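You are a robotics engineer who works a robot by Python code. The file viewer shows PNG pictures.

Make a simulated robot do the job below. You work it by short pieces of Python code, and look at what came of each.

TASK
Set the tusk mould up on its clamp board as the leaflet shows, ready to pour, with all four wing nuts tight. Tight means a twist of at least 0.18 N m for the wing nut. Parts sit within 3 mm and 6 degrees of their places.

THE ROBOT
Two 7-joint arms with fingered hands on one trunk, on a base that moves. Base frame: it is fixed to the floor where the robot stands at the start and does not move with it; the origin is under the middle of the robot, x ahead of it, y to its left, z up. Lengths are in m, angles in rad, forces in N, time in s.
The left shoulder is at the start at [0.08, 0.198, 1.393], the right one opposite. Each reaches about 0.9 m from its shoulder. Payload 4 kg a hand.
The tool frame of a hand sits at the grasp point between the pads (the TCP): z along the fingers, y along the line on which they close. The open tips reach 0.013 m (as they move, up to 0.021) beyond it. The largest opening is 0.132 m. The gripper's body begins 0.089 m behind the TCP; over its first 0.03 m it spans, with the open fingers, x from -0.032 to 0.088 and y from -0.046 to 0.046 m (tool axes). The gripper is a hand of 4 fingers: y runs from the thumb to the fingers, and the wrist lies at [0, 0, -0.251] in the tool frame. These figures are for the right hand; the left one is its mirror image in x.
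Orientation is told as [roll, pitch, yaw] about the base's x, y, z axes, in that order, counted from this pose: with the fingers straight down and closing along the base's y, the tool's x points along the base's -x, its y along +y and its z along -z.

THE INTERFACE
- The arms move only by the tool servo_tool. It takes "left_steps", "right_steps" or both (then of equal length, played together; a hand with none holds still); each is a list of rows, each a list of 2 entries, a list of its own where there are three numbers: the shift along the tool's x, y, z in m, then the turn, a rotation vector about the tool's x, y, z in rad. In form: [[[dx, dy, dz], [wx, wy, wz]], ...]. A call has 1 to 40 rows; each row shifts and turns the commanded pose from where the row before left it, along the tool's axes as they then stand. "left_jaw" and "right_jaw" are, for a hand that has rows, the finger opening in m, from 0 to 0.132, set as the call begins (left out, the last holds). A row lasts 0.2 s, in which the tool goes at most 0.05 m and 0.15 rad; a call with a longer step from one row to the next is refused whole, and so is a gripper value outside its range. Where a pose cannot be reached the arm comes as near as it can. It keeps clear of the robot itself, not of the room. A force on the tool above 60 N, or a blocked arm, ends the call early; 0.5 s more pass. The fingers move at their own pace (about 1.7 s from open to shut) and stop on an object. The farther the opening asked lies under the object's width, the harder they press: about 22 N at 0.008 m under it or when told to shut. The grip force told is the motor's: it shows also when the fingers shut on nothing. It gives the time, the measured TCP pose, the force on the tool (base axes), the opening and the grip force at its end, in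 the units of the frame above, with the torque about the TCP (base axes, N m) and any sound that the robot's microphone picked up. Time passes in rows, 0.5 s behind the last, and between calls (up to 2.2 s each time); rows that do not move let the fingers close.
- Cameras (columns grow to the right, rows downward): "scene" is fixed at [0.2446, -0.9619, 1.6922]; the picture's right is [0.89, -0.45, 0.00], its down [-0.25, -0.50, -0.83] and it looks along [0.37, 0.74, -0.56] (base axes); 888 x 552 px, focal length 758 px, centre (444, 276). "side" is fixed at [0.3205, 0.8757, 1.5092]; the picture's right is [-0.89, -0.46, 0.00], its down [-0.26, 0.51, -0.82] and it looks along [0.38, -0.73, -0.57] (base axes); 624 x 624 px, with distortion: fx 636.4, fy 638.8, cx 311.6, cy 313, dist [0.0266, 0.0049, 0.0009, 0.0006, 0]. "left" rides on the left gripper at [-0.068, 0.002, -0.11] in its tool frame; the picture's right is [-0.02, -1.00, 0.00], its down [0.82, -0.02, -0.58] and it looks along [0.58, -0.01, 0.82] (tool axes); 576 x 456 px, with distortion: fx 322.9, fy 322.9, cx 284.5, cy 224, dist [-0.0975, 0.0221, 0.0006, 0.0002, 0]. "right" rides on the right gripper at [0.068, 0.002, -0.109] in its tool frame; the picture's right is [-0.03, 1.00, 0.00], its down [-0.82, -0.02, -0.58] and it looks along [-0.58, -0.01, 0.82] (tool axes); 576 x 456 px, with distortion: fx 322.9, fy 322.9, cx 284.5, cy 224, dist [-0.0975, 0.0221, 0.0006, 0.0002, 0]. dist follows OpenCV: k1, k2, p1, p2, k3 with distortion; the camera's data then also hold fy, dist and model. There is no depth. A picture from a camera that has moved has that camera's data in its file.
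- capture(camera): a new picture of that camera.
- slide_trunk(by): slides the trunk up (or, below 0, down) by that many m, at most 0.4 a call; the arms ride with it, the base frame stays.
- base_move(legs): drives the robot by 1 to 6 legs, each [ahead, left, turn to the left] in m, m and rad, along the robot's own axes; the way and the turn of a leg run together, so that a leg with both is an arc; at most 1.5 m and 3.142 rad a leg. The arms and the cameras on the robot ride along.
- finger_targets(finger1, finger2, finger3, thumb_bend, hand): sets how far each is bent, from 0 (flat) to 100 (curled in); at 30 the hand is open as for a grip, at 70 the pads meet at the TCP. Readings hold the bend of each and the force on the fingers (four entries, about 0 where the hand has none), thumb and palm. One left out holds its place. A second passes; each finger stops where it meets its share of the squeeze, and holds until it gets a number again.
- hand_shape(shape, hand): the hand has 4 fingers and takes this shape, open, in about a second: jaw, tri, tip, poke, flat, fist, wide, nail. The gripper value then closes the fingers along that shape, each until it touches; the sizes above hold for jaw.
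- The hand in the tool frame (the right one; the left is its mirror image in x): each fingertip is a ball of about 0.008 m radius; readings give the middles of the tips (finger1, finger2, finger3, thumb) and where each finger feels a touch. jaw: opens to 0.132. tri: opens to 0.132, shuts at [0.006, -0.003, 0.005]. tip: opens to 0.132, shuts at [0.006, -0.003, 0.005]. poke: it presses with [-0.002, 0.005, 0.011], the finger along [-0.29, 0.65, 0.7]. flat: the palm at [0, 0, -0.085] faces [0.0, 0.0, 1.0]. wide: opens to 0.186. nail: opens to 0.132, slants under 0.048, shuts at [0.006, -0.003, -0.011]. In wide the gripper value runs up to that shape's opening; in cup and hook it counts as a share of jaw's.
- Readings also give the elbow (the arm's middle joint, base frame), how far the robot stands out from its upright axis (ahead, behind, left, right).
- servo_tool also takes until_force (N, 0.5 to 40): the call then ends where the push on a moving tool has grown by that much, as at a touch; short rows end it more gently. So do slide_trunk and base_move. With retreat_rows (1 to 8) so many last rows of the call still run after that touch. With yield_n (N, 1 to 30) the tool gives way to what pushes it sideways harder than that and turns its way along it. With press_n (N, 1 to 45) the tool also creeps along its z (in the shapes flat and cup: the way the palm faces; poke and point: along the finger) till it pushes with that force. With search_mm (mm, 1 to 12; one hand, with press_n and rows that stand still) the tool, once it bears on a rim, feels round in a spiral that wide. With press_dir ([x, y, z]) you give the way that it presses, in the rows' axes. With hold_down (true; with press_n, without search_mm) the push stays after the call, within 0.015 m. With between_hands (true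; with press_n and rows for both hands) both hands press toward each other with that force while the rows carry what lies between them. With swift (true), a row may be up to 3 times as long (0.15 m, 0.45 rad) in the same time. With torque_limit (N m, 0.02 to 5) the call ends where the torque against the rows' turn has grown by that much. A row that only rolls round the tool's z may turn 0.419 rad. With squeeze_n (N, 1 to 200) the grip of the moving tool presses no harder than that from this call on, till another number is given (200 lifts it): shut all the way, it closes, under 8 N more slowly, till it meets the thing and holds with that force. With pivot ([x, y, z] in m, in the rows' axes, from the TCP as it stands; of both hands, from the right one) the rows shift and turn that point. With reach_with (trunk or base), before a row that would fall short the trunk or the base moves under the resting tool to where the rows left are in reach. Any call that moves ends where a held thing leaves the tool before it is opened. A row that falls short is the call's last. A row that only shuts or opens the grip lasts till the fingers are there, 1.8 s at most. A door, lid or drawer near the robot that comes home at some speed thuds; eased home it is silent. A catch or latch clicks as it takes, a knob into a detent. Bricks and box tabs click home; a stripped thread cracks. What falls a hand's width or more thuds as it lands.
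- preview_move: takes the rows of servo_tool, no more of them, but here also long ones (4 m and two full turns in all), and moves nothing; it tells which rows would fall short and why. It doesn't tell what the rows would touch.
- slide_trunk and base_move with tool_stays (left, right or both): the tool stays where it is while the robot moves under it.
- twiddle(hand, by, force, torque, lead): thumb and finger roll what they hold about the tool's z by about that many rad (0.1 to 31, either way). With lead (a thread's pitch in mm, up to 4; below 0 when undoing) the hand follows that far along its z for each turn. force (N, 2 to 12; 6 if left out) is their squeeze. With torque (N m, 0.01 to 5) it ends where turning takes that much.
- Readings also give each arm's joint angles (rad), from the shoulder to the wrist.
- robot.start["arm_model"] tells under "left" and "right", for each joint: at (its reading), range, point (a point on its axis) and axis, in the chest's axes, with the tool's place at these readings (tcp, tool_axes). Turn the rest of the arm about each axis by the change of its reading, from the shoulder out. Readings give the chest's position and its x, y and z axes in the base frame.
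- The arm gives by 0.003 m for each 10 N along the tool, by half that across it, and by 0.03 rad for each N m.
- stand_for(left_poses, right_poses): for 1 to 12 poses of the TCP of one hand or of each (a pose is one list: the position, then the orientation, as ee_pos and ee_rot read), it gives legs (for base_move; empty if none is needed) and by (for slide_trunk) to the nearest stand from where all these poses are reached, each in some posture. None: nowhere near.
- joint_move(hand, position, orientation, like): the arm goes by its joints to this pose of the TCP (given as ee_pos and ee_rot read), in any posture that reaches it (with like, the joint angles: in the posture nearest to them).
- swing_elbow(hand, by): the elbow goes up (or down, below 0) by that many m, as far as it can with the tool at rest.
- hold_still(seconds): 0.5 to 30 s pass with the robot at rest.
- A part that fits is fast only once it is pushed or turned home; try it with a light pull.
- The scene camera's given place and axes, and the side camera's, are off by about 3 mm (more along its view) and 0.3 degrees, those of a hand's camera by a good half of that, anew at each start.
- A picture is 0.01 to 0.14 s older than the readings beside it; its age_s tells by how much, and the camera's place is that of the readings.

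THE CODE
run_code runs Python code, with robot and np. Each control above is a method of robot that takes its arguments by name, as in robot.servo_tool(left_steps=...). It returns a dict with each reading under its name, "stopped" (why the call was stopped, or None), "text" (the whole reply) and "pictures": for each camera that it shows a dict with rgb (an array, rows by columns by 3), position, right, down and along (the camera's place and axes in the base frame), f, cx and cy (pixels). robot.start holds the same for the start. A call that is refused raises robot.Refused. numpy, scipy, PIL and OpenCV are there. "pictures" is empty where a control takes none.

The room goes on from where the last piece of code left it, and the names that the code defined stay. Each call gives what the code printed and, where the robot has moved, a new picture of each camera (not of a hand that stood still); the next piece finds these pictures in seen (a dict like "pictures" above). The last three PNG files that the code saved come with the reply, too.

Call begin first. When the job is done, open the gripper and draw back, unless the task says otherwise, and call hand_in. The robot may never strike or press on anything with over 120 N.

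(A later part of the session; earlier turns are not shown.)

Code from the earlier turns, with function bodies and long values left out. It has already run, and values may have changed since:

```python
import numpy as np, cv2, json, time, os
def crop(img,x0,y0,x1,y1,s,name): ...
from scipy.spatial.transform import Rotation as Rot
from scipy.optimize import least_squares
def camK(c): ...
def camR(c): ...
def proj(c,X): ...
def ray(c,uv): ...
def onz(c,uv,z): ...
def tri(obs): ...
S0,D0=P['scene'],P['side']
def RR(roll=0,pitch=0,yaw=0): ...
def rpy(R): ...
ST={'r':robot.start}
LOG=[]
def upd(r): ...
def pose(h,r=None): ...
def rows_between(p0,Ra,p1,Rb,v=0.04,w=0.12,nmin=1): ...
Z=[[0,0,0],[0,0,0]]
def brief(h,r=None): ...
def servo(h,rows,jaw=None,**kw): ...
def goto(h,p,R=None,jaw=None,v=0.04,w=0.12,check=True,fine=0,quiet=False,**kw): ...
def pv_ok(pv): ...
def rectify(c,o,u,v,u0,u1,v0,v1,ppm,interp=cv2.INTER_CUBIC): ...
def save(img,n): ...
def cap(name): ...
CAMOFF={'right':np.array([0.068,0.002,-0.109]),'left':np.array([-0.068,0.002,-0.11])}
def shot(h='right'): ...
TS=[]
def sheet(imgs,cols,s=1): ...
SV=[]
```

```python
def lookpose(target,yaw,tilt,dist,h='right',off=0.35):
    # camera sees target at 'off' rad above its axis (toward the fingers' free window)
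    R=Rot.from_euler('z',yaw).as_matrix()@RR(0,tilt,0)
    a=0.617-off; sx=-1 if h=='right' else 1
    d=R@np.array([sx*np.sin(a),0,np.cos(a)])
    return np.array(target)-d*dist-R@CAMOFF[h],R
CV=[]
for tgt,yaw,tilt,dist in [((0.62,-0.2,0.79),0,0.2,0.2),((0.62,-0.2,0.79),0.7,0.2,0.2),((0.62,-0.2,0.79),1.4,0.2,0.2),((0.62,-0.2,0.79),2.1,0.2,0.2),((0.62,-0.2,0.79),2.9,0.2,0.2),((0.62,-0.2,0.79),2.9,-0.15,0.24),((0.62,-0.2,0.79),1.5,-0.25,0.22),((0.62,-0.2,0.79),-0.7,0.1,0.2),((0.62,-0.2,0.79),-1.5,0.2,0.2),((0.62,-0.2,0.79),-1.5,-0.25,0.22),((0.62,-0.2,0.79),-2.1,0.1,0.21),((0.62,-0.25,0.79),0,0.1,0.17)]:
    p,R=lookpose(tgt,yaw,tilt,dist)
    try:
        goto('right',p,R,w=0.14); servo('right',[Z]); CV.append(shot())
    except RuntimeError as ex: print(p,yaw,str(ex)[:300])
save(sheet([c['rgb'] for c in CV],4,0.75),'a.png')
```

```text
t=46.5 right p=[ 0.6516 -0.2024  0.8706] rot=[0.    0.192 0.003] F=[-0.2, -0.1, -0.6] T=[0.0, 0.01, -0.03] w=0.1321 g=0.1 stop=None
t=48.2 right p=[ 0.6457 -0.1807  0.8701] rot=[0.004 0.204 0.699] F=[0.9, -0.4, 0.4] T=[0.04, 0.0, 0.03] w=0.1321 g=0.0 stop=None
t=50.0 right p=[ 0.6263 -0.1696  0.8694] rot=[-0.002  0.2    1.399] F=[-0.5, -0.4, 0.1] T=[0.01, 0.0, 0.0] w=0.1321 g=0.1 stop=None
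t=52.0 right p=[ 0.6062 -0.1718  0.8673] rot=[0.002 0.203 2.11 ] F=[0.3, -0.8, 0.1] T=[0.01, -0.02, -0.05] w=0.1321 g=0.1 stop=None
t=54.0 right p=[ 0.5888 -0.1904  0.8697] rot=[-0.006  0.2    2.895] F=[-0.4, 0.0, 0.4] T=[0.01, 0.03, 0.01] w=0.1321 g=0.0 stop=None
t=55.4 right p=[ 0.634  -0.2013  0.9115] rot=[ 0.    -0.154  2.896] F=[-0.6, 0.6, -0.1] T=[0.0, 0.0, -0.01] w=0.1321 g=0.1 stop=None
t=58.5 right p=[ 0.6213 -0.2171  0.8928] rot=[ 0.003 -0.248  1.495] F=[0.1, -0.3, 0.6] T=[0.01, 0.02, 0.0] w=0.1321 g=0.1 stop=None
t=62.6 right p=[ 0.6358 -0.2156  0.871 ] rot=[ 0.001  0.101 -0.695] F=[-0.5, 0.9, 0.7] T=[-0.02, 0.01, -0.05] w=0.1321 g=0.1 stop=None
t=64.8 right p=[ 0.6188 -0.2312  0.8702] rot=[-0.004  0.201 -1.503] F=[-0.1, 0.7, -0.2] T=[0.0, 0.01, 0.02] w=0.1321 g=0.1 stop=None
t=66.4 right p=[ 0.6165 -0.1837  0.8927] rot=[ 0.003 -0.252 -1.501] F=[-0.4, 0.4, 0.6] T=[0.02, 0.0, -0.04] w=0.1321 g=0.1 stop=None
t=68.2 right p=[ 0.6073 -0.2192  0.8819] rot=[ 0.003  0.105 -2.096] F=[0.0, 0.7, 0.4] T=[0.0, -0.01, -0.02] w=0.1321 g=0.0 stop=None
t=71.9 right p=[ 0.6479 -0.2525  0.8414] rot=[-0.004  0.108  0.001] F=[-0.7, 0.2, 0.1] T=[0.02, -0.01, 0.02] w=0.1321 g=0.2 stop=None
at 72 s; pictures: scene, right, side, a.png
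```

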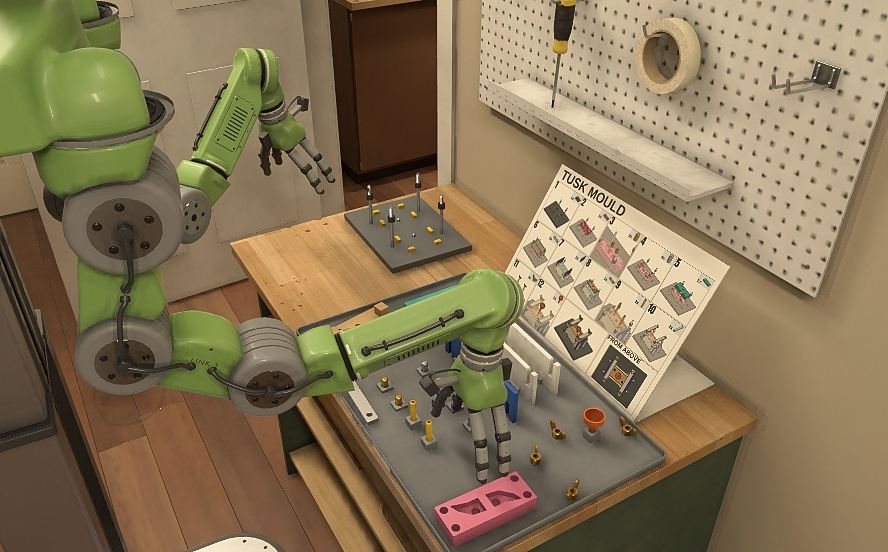

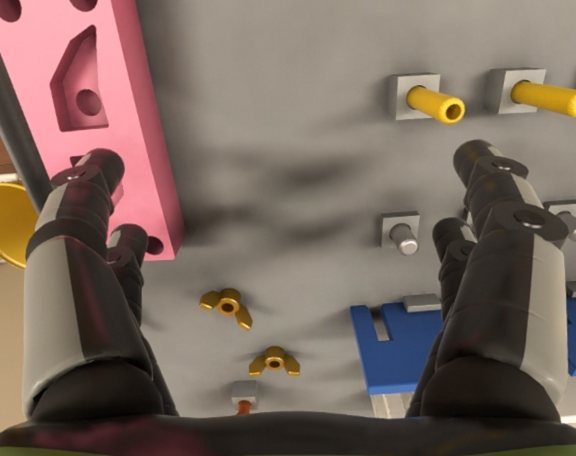

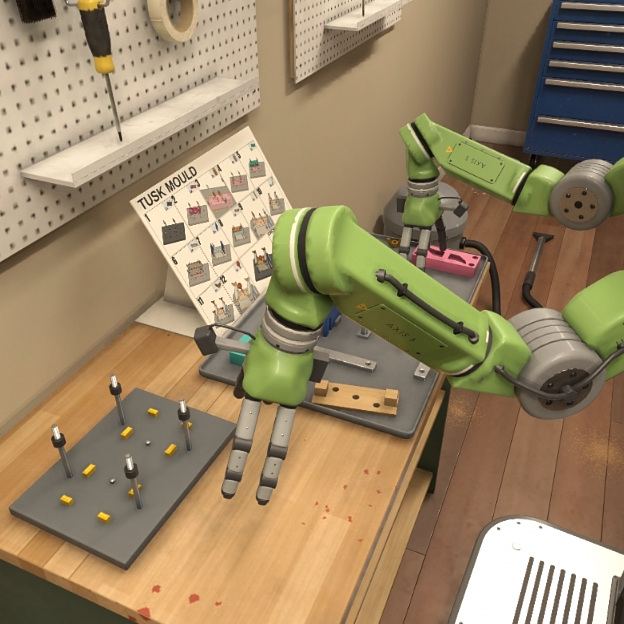

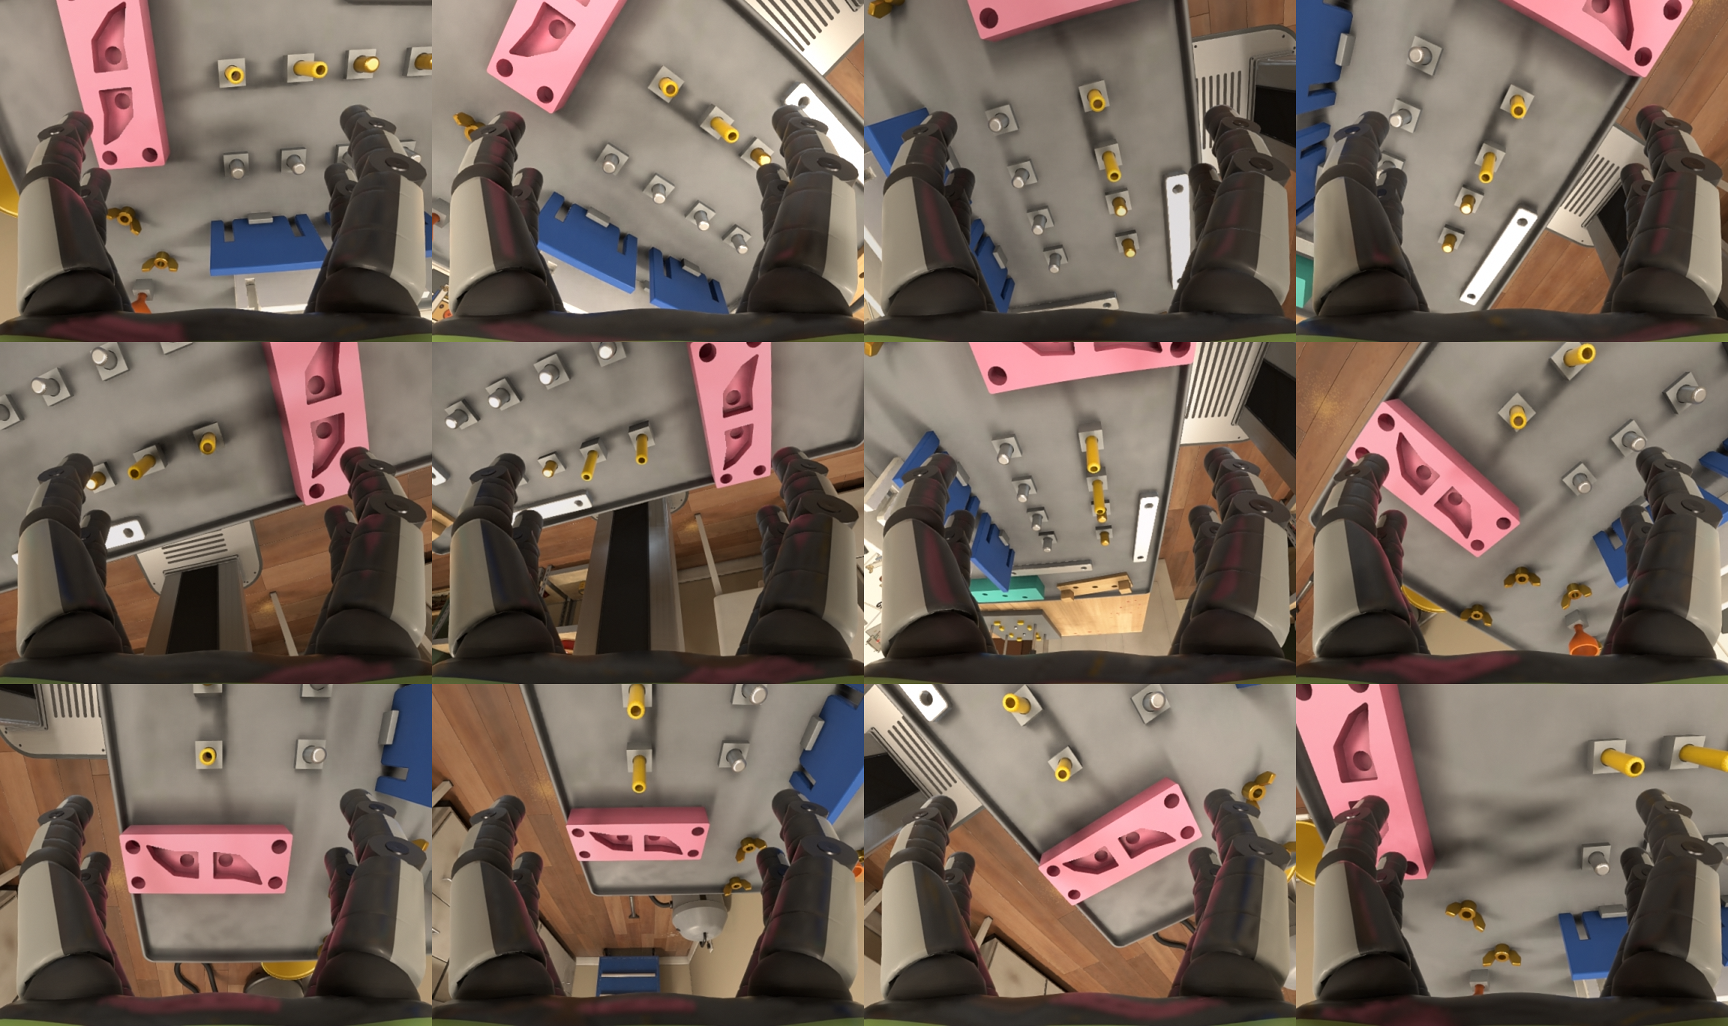

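```python
print(ST['r']['text'])
KNOWN=set(ST['r'].keys())
def upd(r):
    ST['r']=r; LOG.append(r['text'])
    ex={k:v for k,v in r.items() if k not in KNOWN and k not in('pictures',) and 'mean' not in k}
    if ex: print('  >>',ex)
    return r
p,R=pose('right')
goto('right',p+[0,0,0.07],R,v=0.02)
S1=cap('scene');D1=cap('side')
print('pink hole before',tri([(S0,(482.5,449)),(D0,(418,263))]),tri([(S0,(415,479)),(D0,(472,272))]))
print('tube top',tri([(S0,(429,421)),(D0,(429.5,281))]))
for c in CV[8:]: print(c['tp'],rpy(c['tR']))
crop(S1['rgb'],330,330,680,552,3,'a.png')
```

```text
time: 72.2
left_ee_pos: [0.621, 0.4491, 0.9795]
left_ee_rot: [-0.004, -0.307, 0.5]
left_ft_force: [-0.8, -0.4, -0.4]
left_mean force: [-0.5, 0.73, -0.29]
left_wrist_torque: [0.01, -0.01, -0.01]
left_grip_width: 0.132
left_grasp_force: 0.0
left_shape: jaw
left_bend: [30.0, 30.0, 30.0, 30.0]
left_finger forces: [0.0, 0.1, 0.0, 0.0, 0.0, 0.0]
left_fingertips: [[-0.0182, 0.0737, 0.0048], [0.0181, 0.0741, 0.0054], [0.0176, -0.0741, 0.0051], [-0.0185, -0.0741, 0.005]]
left_joint angles: [0.634, -0.225, 0.995, 1.492, 2.155, 2.562, -2.716]
left_elbow: [0.3467, 0.2608, 1.0541]
right_ee_pos: [0.6478, -0.2526, 0.8415]
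right_ee_rot: [-0.003, 0.106, -0.003]
right_ft_force: [0.2, -0.3, -0.4]
right_mean force: [0.04, 0.47, 0.1]
right_wrist_torque: [-0.01, 0.0, 0.01]
right_grip_width: 0.1321
right_grasp_force: 0.1
right_shape: jaw
right_bend: [30.0, 30.0, 30.0, 30.0]
right_finger forces: [0.0, 0.0, 0.0, 0.0, 0.0, 0.0]
right_fingertips: [[0.0179, 0.0743, 0.0056], [-0.0179, 0.0745, 0.0047], [-0.0181, -0.0739, 0.0057], [0.0175, -0.0737, 0.0055]]
right_joint angles: [0.133, -0.216, 1.033, 0.976, 2.189, 2.435, 0.499]
right_elbow: [0.3726, -0.2137, 1.0646]
right joints allow a turn about the tool's z of: [2.793, -3.665]
trunk travel left (down, up): [-0.723, 0.117]
robot x, y, heading: [0.1796, 0.0066, 0.0]
stands out: [0.556, 0.275, 0.536, 0.336]
chest position: [0.1823, 0.0006, 1.3128]
chest axes: [[1.0, 0.0014, -0.0018], [-0.0014, 1.0, -0.0004], [0.0018, 0.0004, 1.0]]
t=73.5 right p=[ 0.6489 -0.2525  0.9113] rot=[-0.003  0.106 -0.005] F=[-0.2, 0.4, -0.6] T=[-0.03, -0.02, -0.02] w=0.1321 g=0.0 stop=None
pink hole before (array([ 0.6596, -0.267 ,  0.82  ]), [0.8, 0.6]) (array([ 0.5441, -0.2758,  0.8238]), [0.9, 0.6])
tube top (array([ 0.6079, -0.1883,  0.8332]), [0.1, 0.1])
[ 0.6189 -0.2311  0.8703] [-0.004  0.199 -1.503]
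[ 0.617  -0.1842  0.8922] [ 0.003 -0.251 -1.501]
[ 0.6073 -0.219   0.8818] [ 0.003  0.105 -2.094]
[ 0.6478 -0.2526  0.8415] [-0.003  0.106 -0.003]
at 73 s; pictures: scene, right, side, a.png
```

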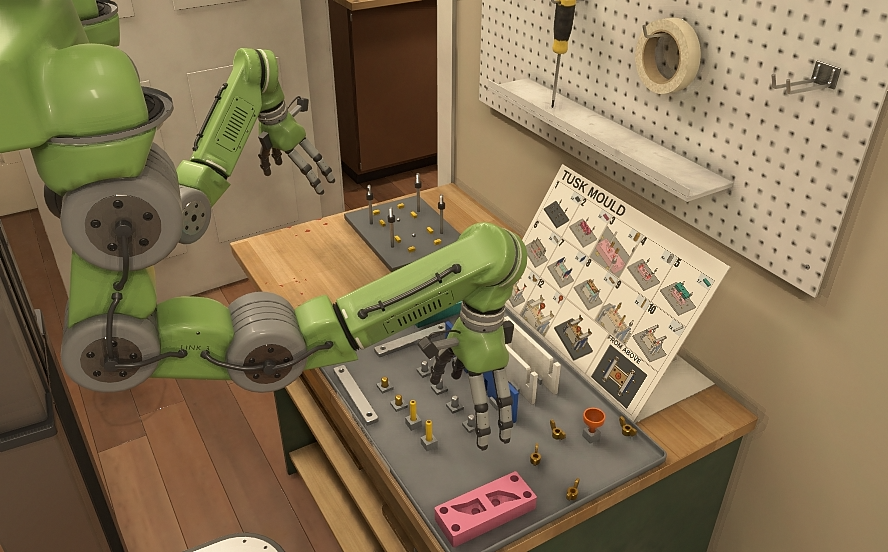

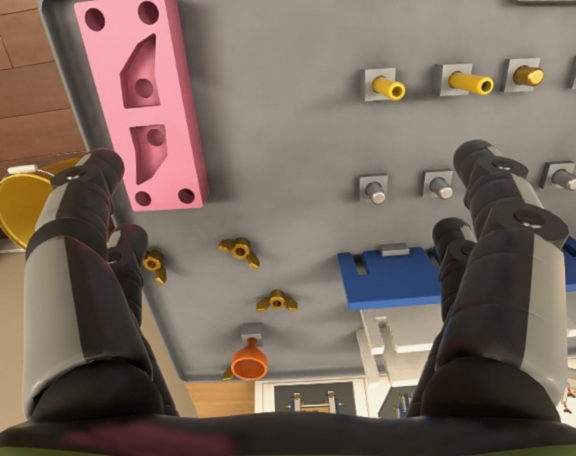

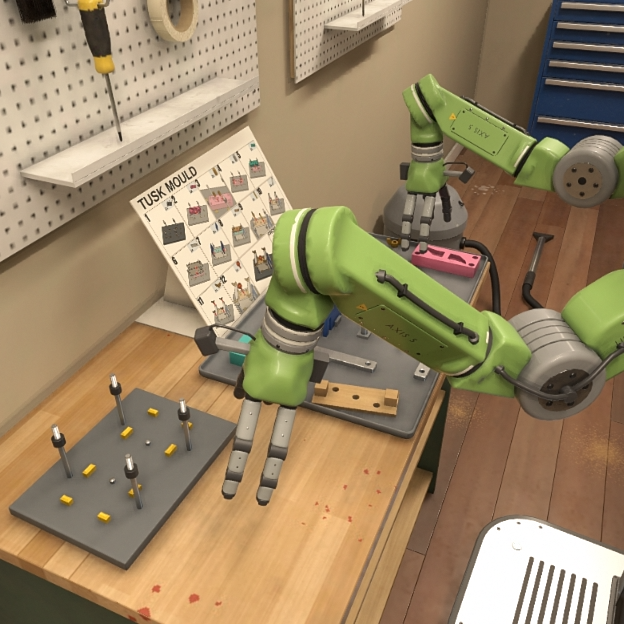

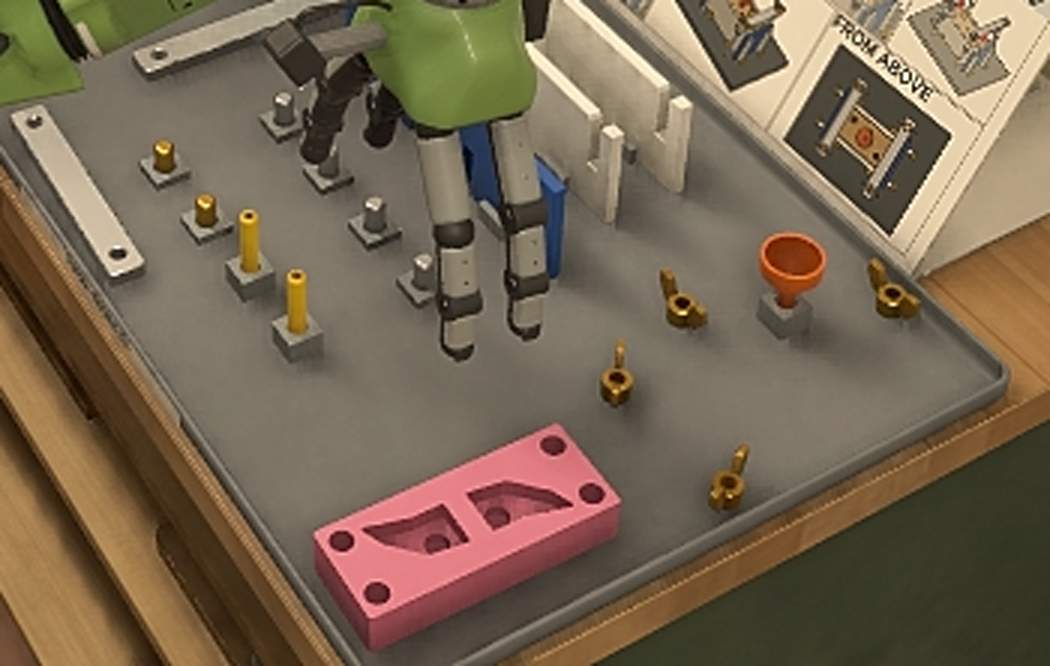

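```python
ALL=SV+CV+TS
Mt=np.mean([c['tR'].T@(c['position']-c['tp']) for c in ALL],0)
MR=Rot.from_matrix(np.array([c['tR'].T@camR(c).T for c in ALL])).mean().as_matrix()  # cam->tool
print(Mt,MR)
print('rot diff sd',np.std([Rot.from_matrix(MR.T@c['tR'].T@camR(c).T).as_rotvec() for c in ALL],0))
def sv(i,x,y): return (SV[i],(x-576*(i%3),y-456*(i//3)))
def cv_(i,x,y): return (CV[i],((x-432*(i%4))/0.75,(y-342*(i//4))/0.75))
print('pink h1',tri([sv(2,1377,75),sv(3,41,540),cv_(8,138,883),cv_(9,585,852)]))
print('pink h2',tri([sv(2,1435,70),sv(3,90,532),cv_(8,133,846),cv_(9,581,830)]))
print('pink h3',tri([sv(2,1447,242),sv(1,918,89),cv_(8,279,848),cv_(9,697,831)]))
print('pink h4',tri([sv(2,1402,244),sv(1,863,93),cv_(8,276,885),cv_(9,693,853)]))
print('tube1',tri([sv(2,1556,177),sv(3,211,634),cv_(8,207,755),cv_(9,639,788),cv_(0,235,75)]))
print('tube2',tri([sv(3,295,625),cv_(0,320,70),cv_(2,1112,175),cv_(4,134,472)]))
print('brass1',tri([sv(3,369,603),sv(4,767,608),cv_(2,1121,211),cv_(0,371,64)]))
print('brass2',tri([sv(3,444,599),sv(4,841,601),cv_(2,1130,252)]))
print('dowel1',tri([sv(5,1373,569),sv(3,237,712),cv_(8,319,754),cv_(2,996,125)]))
print('dowel2',tri([sv(5,1447,563),sv(3,301,709),sv(6,43,1037),cv_(2,1018,182)]))
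print('dowel3',tri([sv(5,1522,558),sv(3,366,704),sv(6,106,1029)]))
print('dowel4',tri([sv(5,1596,553),sv(4,852,701),sv(6,247,1012)]))
print('bar1',tri([sv(3,365,515),sv(4,749,522)]),tri([sv(3,550,514),sv(4,943,511),sv(8,1316,972)]))
print('bar2',tri([sv(6,370,943),sv(7,778,942),sv(8,1370,1102),sv(4,964,643)]),tri([sv(6,369,1112),sv(7,806,1116),sv(8,1395,1223)]))
print('teal',tri([sv(7,898,1117),sv(8,1471,1233)]),tri([sv(7,885,1161),sv(8,1460,1260)]),tri([sv(7,873,1200),sv(8,1449,1285),sv(6,425,1194)]))
print('wood',tri([sv(8,1491,1027),sv(4,1094,572)]),tri([sv(8,1481,1126),sv(7,905,973),sv(6,483,980)]))
print('nuts',tri([sv(0,151,99),sv(1,748,214)]),tri([sv(0,275,73),sv(1,858,197),sv(2,1403,302)]),tri([sv(0,320,160),sv(1,897,268),sv(2,1438,344)]),tri([sv(0,264,271),sv(1,845,371)]))
```

```text
[ 0.0683  0.002  -0.1086] [[-0.0253 -0.816  -0.5776]
 [ 0.9997 -0.0208 -0.0144]
 [-0.0002 -0.5777  0.8162]]
rot diff sd [0.0014 0.0013 0.0013]
pink h1 (array([ 0.5575, -0.2956,  0.8087]), [0.9, 3.3, 5.0, 1.8])
pink h2 (array([ 0.5563, -0.2617,  0.808 ]), [1.7, 3.1, 4.7, 4.4])
pink h3 (array([ 0.6736, -0.2555,  0.8124]), [1.5, 2.6, 4.4, 0.9])
pink h4 (array([ 0.6758, -0.2891,  0.8124]), [2.2, 2.2, 4.6, 1.3])
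tube1 (array([ 0.6145, -0.1891,  0.8354]), [1.8, 5.5, 4.0, 4.3, 1.5])
tube2 (array([ 0.6103, -0.1369,  0.834 ]), [2.9, 5.1, 0.7, 6.8])
brass1 (array([ 0.6071, -0.083 ,  0.8003]), [1.3, 1.4, 3.0, 4.0])
brass2 (array([ 0.6032, -0.0316,  0.8021]), [2.5, 1.4, 1.1])
dowel1 (array([ 0.6929, -0.1831,  0.8045]), [0.3, 2.1, 5.1, 2.8])
dowel2 (array([ 0.6825, -0.1392,  0.8364]), [15.5, 18.9, 25.9, 13.1])
dowel3 (array([ 0.6795, -0.094 ,  0.845 ]), [13.1, 24.8, 24.3])
dowel4 (array([ 0.6838, -0.0265,  0.8018]), [1.4, 1.0, 1.0])
bar1 (array([ 0.552 , -0.0887,  0.7911]), [1.1, 1.0]) (array([0.549 , 0.0346, 0.7931]), [1.7, 1.7, 0.2])
bar2 (array([0.6396, 0.0588, 0.7918]), [1.5, 1.0, 0.5, 1.2]) (array([0.7635, 0.0664, 0.7914]), [0.6, 1.0, 1.1])
teal (array([0.7585, 0.1369, 0.8109]), [0.3, 0.3]) (array([0.795 , 0.1276, 0.81  ]), [0.6, 0.5]) (array([0.8329, 0.1173, 0.8091]), [1.0, 0.8, 0.7])
wood (array([0.5862, 0.1472, 0.7915]), [0.9, 0.9]) (array([0.6625, 0.143 , 0.791 ]), [0.9, 1.7, 1.5])
nuts (array([ 0.7656, -0.384 ,  0.775 ]), [0.9, 0.8]) (array([ 0.748 , -0.2937,  0.7955]), [1.1, 0.7, 0.9]) (array([ 0.809 , -0.2636,  0.7922]), [0.8, 0.5, 0.3]) (array([ 0.9098, -0.3097,  0.8008]), [0.1, 0.1])
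at 73 s; pictures: none, as the robot has not moved
```

```python
from scipy import ndimage as ndi
ex,ey,ez=np.eye(3)
FM=np.zeros((456,576),np.uint8)
cv2.fillPoly(FM,[np.array([(0,456),(0,410),(18,410),(20,235),(48,175),(90,143),(128,152),(122,218),(152,228),(150,310),(185,405),(398,405),(432,300),(428,215),(455,210),(448,140),(490,134),(530,165),(572,215),(576,456)])],1)
def find_circle(c,X,r,srch=0.004,ppm=8000,rtol=0.2,pol=0,mask=FM,arc=None):
    X=np.array(X,float); h=r*(1+rtol)+srch+0.002
    uv=proj(c,[X+[a,b,0] for a in(-r,r) for b in(-r,r)])
    H,W=c['rgb'].shape[:2]
    if ((X-c['position'])@camR(c)[2])<0.02 or uv.min()<3 or uv[:,0].max()>W-4 or uv[:,1].max()>H-4: return None
    if mask is not None and mask[uv[:,1].astype(int),uv[:,0].astype(int)].any(): return None
    im=rectify(c,X,ex,ey,-h,h,-h,h,ppm).astype(np.float32)
    im=cv2.GaussianBlur(im,(0,0),1.5)
    gx=cv2.Sobel(im,cv2.CV_32F,1,0);gy=cv2.Sobel(im,cv2.CV_32F,0,1)
    th=np.linspace(0,2*np.pi,48,endpoint=False) if arc is None else np.linspace(arc[0],arc[1],48);cs,sn=np.cos(th),np.sin(th)
    def score(cx,cy,rr):
        cx=np.atleast_1d(cx);cy=np.atleast_1d(cy)
        mx=((cx[:,None]+h+rr*cs)*ppm).astype(np.float32);my=((cy[:,None]+h+rr*sn)*ppm).astype(np.float32)
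        g=cv2.remap(gx,mx,my,cv2.INTER_LINEAR)*cs[None,:,None]+cv2.remap(gy,mx,my,cv2.INTER_LINEAR)*sn[None,:,None]
        g=np.linalg.norm(g,axis=2) if pol==0 else np.maximum(pol*g.sum(2),0)
        return np.sqrt(g+1).mean(1)
    gs=np.arange(-srch,srch+1e-9,0.00025);GX,GY=[a.ravel() for a in np.meshgrid(gs,gs)]
    best=max(((s.max(),s.argmax(),rr) for rr in np.linspace(r*(1-rtol),r*(1+rtol),7 if rtol else 1) for s in [score(GX,GY,rr)]))
    cx,cy,rr=GX[best[1]],GY[best[1]],best[2]
    gs=np.arange(-0.0003,0.00031,0.00005);GX,GY=[a.ravel() for a in np.meshgrid(gs,gs)]
    best=max(((s.max(),s.argmax(),r2) for r2 in (rr+np.linspace(-0.0002,0.0002,5) if rtol else [rr]) for s in [score(cx+GX,cy+GY,r2)]))
    Xc=X+[cx+GX[best[1]],cy+GY[best[1]],0]
    return dict(X=Xc,r=best[2],s=best[0],uv=proj(c,Xc)[0])
PT={'p1':([0.5575,-0.2956,0.810],0.0055,1),'p2':([0.5563,-0.2617,0.810],0.0055,1),'p3':([0.6736,-0.2555,0.811],0.0055,1),'p4':([0.6758,-0.2891,0.811],0.0055,1),
't1':([0.6145,-0.1891,0.835],0.0021,1),'t2':([0.6103,-0.1369,0.835],0.0021,1),
'b1':([0.552,-0.0887,0.791],0.0044,1),'b2':([0.549,0.0346,0.791],0.0044,1),'b3':([0.6396,0.0588,0.791],0.0044,1),'b4':([0.7635,0.0664,0.791],0.0044,1),
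'g1':([0.7585,0.1369,0.81],0.0045,1),'g2':([0.795,0.1276,0.81],0.0045,1),'g3':([0.8329,0.1173,0.81],0.0045,1),'w1':([0.5862,0.1472,0.791],0.005,1),'w2':([0.6245,0.145,0.791],0.005,1),'w3':([0.6625,0.143,0.791],0.005,1),
'n2':([0.748,-0.2937,0.795],0.0035,1),'n3':([0.809,-0.2636,0.795],0.0035,1)}
VW=SV+CV[:11]
OBS=[]
for i,c in enumerate(VW):
    for k,(X,r,pol) in PT.items():
        f=find_circle(c,X,r,srch=0.005,pol=pol)
        if f: OBS.append((i,k,f['uv'],f['s'],f['r']))
print(len(OBS))
def corr(c,he,dv=np.zeros(6)):
    Rr=Rot.from_matrix(np.array([c['tR'],camR(c).T@MR.T])).mean().as_matrix()
    pc=(c['position']+c['tp']+Rr@Mt)/2
    Rc=Rr@Rot.from_rotvec(he[3:6]+dv[3:]).as_matrix()@MR
    o=dict(c);o['position']=pc+Rr@(he[:3]+dv[:3]);o['right'],o['down'],o['along']=Rc.T
    return o
keys=list(PT)
def ba_res(x,OBS):
    he=x[:6];Xs=x[6:6+3*len(keys)].reshape(-1,3);dv=x[6+3*len(keys):].reshape(-1,6)
    out=[]
    for i,c in enumerate(VW):
        o=[ob for ob in OBS if ob[0]==i]
        if not o: continue
        cc=corr(c,he,dv[i])
        out.append(((proj(cc,Xs[[keys.index(ob[1]) for ob in o]])-np.array([ob[2] for ob in o]))/0.3).ravel())
    out.append((dv/np.array([.0004]*3+[.0013]*3)).ravel()); out.append(he/np.array([.003]*3+[.01]*3))
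    return np.concatenate(out)
x0=np.r_[np.zeros(6),np.ravel([PT[k][0] for k in keys]),np.zeros(6*len(VW))]
t=time.time();s=least_squares(ba_res,x0,args=(OBS,),loss='soft_l1',x_scale=0.001,max_nfev=30)
print(time.time()-t,s.x[:6]);
for k,X in zip(keys,s.x[6:6+3*len(keys)].reshape(-1,3)): print(k,X,np.round(np.median([o[4] for o in OBS if o[1]==k])*2e3,1),sum(o[1]==k for o in OBS))
e=np.linalg.norm(s.fun[:2*len(OBS)].reshape(-1,2),axis=1)*0.3
print(np.percentile(e,[25,50,75,90]));print(np.round(s.x[6+3*len(keys):].reshape(-1,6)*1e3,1))
```

```text
115
21.96159839630127 [ 0.0021 -0.0017 -0.0005  0.0016 -0.0008 -0.0017]
p1 [ 0.5551 -0.2969  0.8097] 12.3 6
p2 [ 0.5532 -0.2631  0.8096] 12.5 9
p3 [ 0.6728 -0.2565  0.8096] 12.5 11
p4 [ 0.6747 -0.2904  0.8095] 12.3 9
t1 [ 0.6126 -0.1899  0.8355] 5.4 14
t2 [ 0.6092 -0.1381  0.8355] 5.4 10
b1 [ 0.5498 -0.0923  0.7932] 10.2 8
b2 [0.5469 0.0316 0.7931] 10.4 5
b3 [0.6378 0.0563 0.7928] 10.0 6
b4 [0.7613 0.0643 0.7927] 9.0 5
g1 [0.758  0.1349 0.8093] 10.0 3
g2 [0.7947 0.1252 0.8095] 10.0 3
g3 [0.8314 0.1156 0.8094] 10.0 2
w1 [0.5846 0.1449 0.791 ] 11.1 3
w2 [0.6226 0.1429 0.791 ] 10.8 2
w3 [0.6605 0.1409 0.7909] 11.0 4
n2 [ 0.7461 -0.2957  0.7956] 8.3 8
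n3 [ 0.8068 -0.2661  0.7955] 8.2 7
[0.0575 0.0852 0.1255 0.2088]
[[ 0.2 -0.1  0.1  0.3  0.5 -0. ]
 [-0.1 -0.2 -0.   0.4 -0.2  0.1]
 [ 0.  -0.5 -0.9 -0.2  0.1  0.1]
 [-0.1 -0.2 -0.1  0.6 -0.1 -0.2]
 [-0.2 -0.2 -0.2  0.2 -0.9  0.1]
 [ 0.2 -0.2  0.1  0.6  0.4  0.5]
 [ 0.1  0.2 -0.3 -0.  -0.  -0.6]
 [-0.4  0.1  0.1 -0.5 -0.7 -0.1]
 [ 0.2 -0.2  0.   0.7  0.3  0.7]
 [ 0.4  0.1 -0.4 -0.2  0.2  0.6]
 [-0.2  0.1  0.3 -0.  -0.   0. ]
 [-0.2  0.1  0.3  0.3  0.3 -0.1]
 [-0.2  0.2 -0.2 -0.5 -0.6 -0.1]
 [ 0.2 -0.2 -0.   0.4 -0.   0.7]
 [-0.2 -0.3  0.1  0.5 -0.3 -0.3]
 [ 0.1  0.2  0.2 -0.5  0.1  0. ]
 [ 0.3 -0.1 -0.   0.1  0.4  0.2]
 [-0.5  0.4  0.5 -1.9  0.3 -4. ]
 [-0.1  0.  -0.2 -0.4 -0.9 -0.4]
 [ 0.6  0.9  0.3 -0.3  0.7  0.2]]
at 73 s; pictures: none, as the robot has not moved
```

```python
HE=s.x[:6].copy(); DV=s.x[6+3*len(keys):].reshape(-1,6); XP=dict(zip(keys,s.x[6:6+3*len(keys)].reshape(-1,3)))
VR=[corr(c,HE,d) for c,d in zip(VW,DV)]
def look(h='right'):
    c=shot(h); return corr(c,HE) if h=='right' else c
def seg(a,b,step=0.002,m=0.001):
    a=np.array(a,float);b=np.array(b,float);L=np.linalg.norm(b-a);t=(b-a)/L
    return a,b,L,t
def S(a,b,n,m=0.08):
    a=np.array(a,float);b=np.array(b,float);s=np.linspace(m,1-m,n)[:,None];t=(b-a)/np.linalg.norm(b-a)
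    return np.c_[a+(b-a)*s,np.tile(t,(n,1))]
def C(c,r,n=20,a0=0,a1=2*np.pi):
    th=a0+(np.arange(n)+0.5)/n*(a1-a0)
    return np.c_[c[0]+r*np.cos(th),c[1]+r*np.sin(th),np.full(n,c[2]),-np.sin(th),np.cos(th),np.zeros(n)]
def RECT(cx,cy,z,a,b,n=(20,10)):
    q=[(cx-a,cy-b,z),(cx+a,cy-b,z),(cx+a,cy+b,z),(cx-a,cy+b,z)]
    return np.vstack([S(q[i],q[(i+1)%4],n[i%2]) for i in range(4)])
def CYL(c,r,z0,z1,cam,n=8):
    d=np.array(c[:2])-cam[:2];D=np.linalg.norm(d);d=d/D;q=np.array([-d[1],d[0]]);sn=min(r/D,0.99);cs=np.sqrt(1-sn*sn)
    return np.vstack([S([*(c[:2]+r*(s*q*cs-d*sn)),z0],[*(c[:2]+r*(s*q*cs-d*sn)),z1],n,0.03) for s in(-1,1)])
def xf(M,t,R): return np.c_[M[:,:3]@R.T+t,M[:,3:6]@R.T]
def Rz(a): return Rot.from_euler('z',a).as_matrix()
def edges(c,M,srch,mask=None,thr=6):
    uv=proj(c,M[:,:3]);tv=proj(c,M[:,:3]+1e-4*M[:,3:6])-uv;tv/=np.linalg.norm(tv,axis=1)[:,None]+1e-12
    nv=np.c_[-tv[:,1],tv[:,0]]
    if '_f' not in c: c['_f']=cv2.GaussianBlur(c['rgb'].astype(np.float32),(0,0),0.5)
    s=np.arange(-srch-1,srch+1.01,0.25)
    pr=0
    for k in(-0.7,0,0.7):
        m=(uv[:,None]+tv[:,None]*k+nv[:,None]*s[None,:,None]).astype(np.float32)
        pr=pr+cv2.remap(c['_f'],m[...,0],m[...,1],cv2.INTER_CUBIC)/3
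    g=np.linalg.norm(pr[:,4:]-pr[:,:-4],axis=2);ss=s[2:-2]
    gw=g*np.exp(-0.5*(ss/(srch*0.9))**2)
    pk=(g[:,1:-1]>=g[:,:-2])&(g[:,1:-1]>=g[:,2:])
    j=np.argmax(gw[:,1:-1]*pk,axis=1)+1;i=np.arange(len(j))
    a,b,d=g[i,j-1],g[i,j],g[i,j+1];off=ss[j]+0.25*np.clip(0.5*(a-d)/(a-2*b+d-1e-9),-1,1)
    H,W=c['rgb'].shape[:2];e=uv+nv*off[:,None]
    ok=(b>thr)&pk[i,j-1]&(uv[:,0]>3)&(uv[:,1]>3)&(uv[:,0]<W-4)&(uv[:,1]<H-4)&((M[:,:3]-c['position'])@camR(c)[2]>0.02)
    mask=c.get('mask',FM if (H,W)==FM.shape else None) if mask is None else mask
    if mask is not None: ok&=mask[np.clip(uv[:,1],0,H-1).astype(int),np.clip(uv[:,0],0,W-1).astype(int)]==0
    return e,nv,ok*np.minimum(1,b/30)**0.5
def efit(views,model,x0,sig,sched=(5,3,2,1.5),thr=6,camf=None,info=True):
    x0=np.array(x0,float);sig=np.array(sig,float);fr=sig>0;x=x0.copy()
    def full(z): y=x0.copy();y[fr]=x0[fr]+z*sig[fr];return y
    z=np.zeros(fr.sum())
    cf=camf or (lambda c,y:c)
    for sr in sched:
        E=[edges(cf(c,x),model(x,cf(c,x)),sr,thr=thr) for c in views]
        def res(z):
            y=full(z)
            return np.concatenate([((proj(cf(c,y),model(y,cf(c,y))[:,:3])-e)*n).sum(1)[w>0]*w[w>0]/max(0.3,sr/6) for c,(e,n,w) in zip(views,E)]+[z*0.5])
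        s=least_squares(res,z,loss='cauchy',diff_step=None,max_nfev=15);z=s.x;x=full(z)
    n=sum((w>0).sum() for e,nn,w in E);rr=np.abs(s.fun[:n])*max(0.3,sr/6)
    ST['fit']=dict(n=n,med=np.median(rr) if n else 9,inl=(rr<0.5).mean() if n else 0)
    try: sd=np.zeros(len(x));sd[fr]=np.sqrt(np.diag(np.linalg.inv(s.jac.T@s.jac)))*sig[fr]
    except Exception: sd=None
    ST['sd']=sd
    if info: print('  fit n=%d med=%.2f inl=%.2f'%(n,ST['fit']['med'],ST['fit']['inl']),x)
    return x
def overlay(c,M,s=3,pad=15,box=None,col=(0,255,0)):
    uv=proj(c,M[:,:3]);H,W=c['rgb'].shape[:2]
    x0,y0,x1,y1=box or (int(np.clip(uv[:,0].min()-pad,0,W-20)),int(np.clip(uv[:,1].min()-pad,0,H-20)),int(np.clip(uv[:,0].max()+pad,20,W)),int(np.clip(uv[:,1].max()+pad,20,H)))
    im=cv2.resize(c['rgb'][y0:y1,x0:x1],None,fx=s,fy=s,interpolation=cv2.INTER_CUBIC)
    for p in uv:
        q=((p-[x0,y0])+0.5)*s-0.5
        if abs(q).max()<1e4: cv2.circle(im,(int(round(q[0]*16)),int(round(q[1]*16))),16,col,-1,cv2.LINE_AA,4)
    return im
def boxsides(a,b,z0,z1,cam,n=(14,6),top=True):
    # bottom edges of visible faces + vertical silhouette edges (local frame); fixed count, hidden ones sent far away
    q=[(-a,-b),(a,-b),(a,b),(-a,b)];vis=[cam[1]<-b-0.004,cam[0]>a+0.004,cam[1]>b+0.004,cam[0]<-a-0.004];o=[]
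    for i in range(4):
        m=S((*q[i],z0),(*q[(i+1)%4],z0),n[i%2])
        if not vis[i]: m[:,2]+=5
        o.append(m)
    return np.vstack(o)
def pinkM(x,c):
    t=np.array([x[0],x[1],x[2]]);R=Rz(x[3]);cam=R.T@(c['position']-t)
    return xf(np.vstack([RECT(0,0,0,x[4],x[5])]+[C((i*x[6],j*x[7],0),x[8]) for i in(-1,1) for j in(-1,1)]+[boxsides(x[4],x[5],-x[9],0,cam)]),t,R)
pc=np.mean([XP[k] for k in('p1','p2','p3','p4')],0)
V=[VR[i] for i in(1,2,3,9,10,13,14,15,16,17,18,19)]
xp=efit(V,pinkM,[*pc,0.054,0.070,0.027,0.06,0.017,0.0062,0.024],[.002]*3+[.02]+[.003]*6)
def tealM(x,c):
    t=np.array([x[0],x[1],x[2]]);R=Rz(x[3]);cam=R.T@(c['position']-t)
    return xf(np.vstack([RECT(0,0,0,x[4],x[5])]+[C((i*x[6],i*x[7],0),x[8]) for i in(-1,0,1)]+[boxsides(x[4],x[5],-x[9],0,cam)]),t,R)
xt=efit([VR[i] for i in(6,7,8)],tealM,[*XP['g2'],0.04,0.070,0.027,0.036,-0.011,0.005,0.024],[.002]*3+[.05]+[.003]*6,sched=(8,5,3,2,1.5))
def barM(x,c):
    t=np.array([x[0],x[1],x[2]]);R=Rz(x[3]);cam=R.T@(c['position']-t)
    return xf(np.vstack([RECT(0,0,0,x[4],x[5],(24,4))]+[C((i*x[6],0,0),x[7]) for i in(-1,1)]),t,R)
xb1=efit([VR[i] for i in(3,4,8)],barM,[*(XP['b1']+XP['b2'])/2,1.594,0.075,0.011,0.062,0.005],[.002]*3+[.05]+[.003]*4)
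xb2=efit([VR[i] for i in(4,6,7,8)],barM,[*(XP['b3']+XP['b4'])/2,0.065,0.075,0.011,0.062,0.005],[.002]*3+[.05]+[.003]*4)
save(sheet([overlay(VR[17],pinkM(xp,VR[17])),overlay(VR[2],pinkM(xp,VR[2]),2),overlay(VR[7],tealM(xt,VR[7]),2),overlay(VR[7],barM(xb2,VR[7]),2)],2),'a.png')
def top(c,X,hx,hy,ppm=5000,grid=0.01):
    im=np.ascontiguousarray(rectify(c,np.array(X,float),-ey,-ex,-hy,hy,-hx,hx,ppm))
    return im
save(sheet([top(VR[8],XP['w2'],0.085,0.05),top(VR[17],pc,0.085,0.05),top(VR[9],pc,0.085,0.05)],3),'b.png')
```

```text
fit n=1320 med=0.09 inl=1.00 [ 0.6139 -0.2767  0.8096  0.0549  0.07    0.028   0.0599  0.017   0.0062  0.0248]
  fit n=318 med=0.09 inl=1.00 [ 0.7947  0.1252  0.8094  0.0643  0.0701  0.0281  0.036  -0.012   0.0051  0.0257]
  fit n=257 med=0.12 inl=0.95 [ 0.5484 -0.0303  0.7932  1.5946  0.0754  0.0104  0.062   0.0051]
  fit n=384 med=0.17 inl=0.90 [0.6997 0.0603 0.7928 0.0638 0.0754 0.0106 0.062  0.0049]
at 73 s; pictures: a.png, b.png
```

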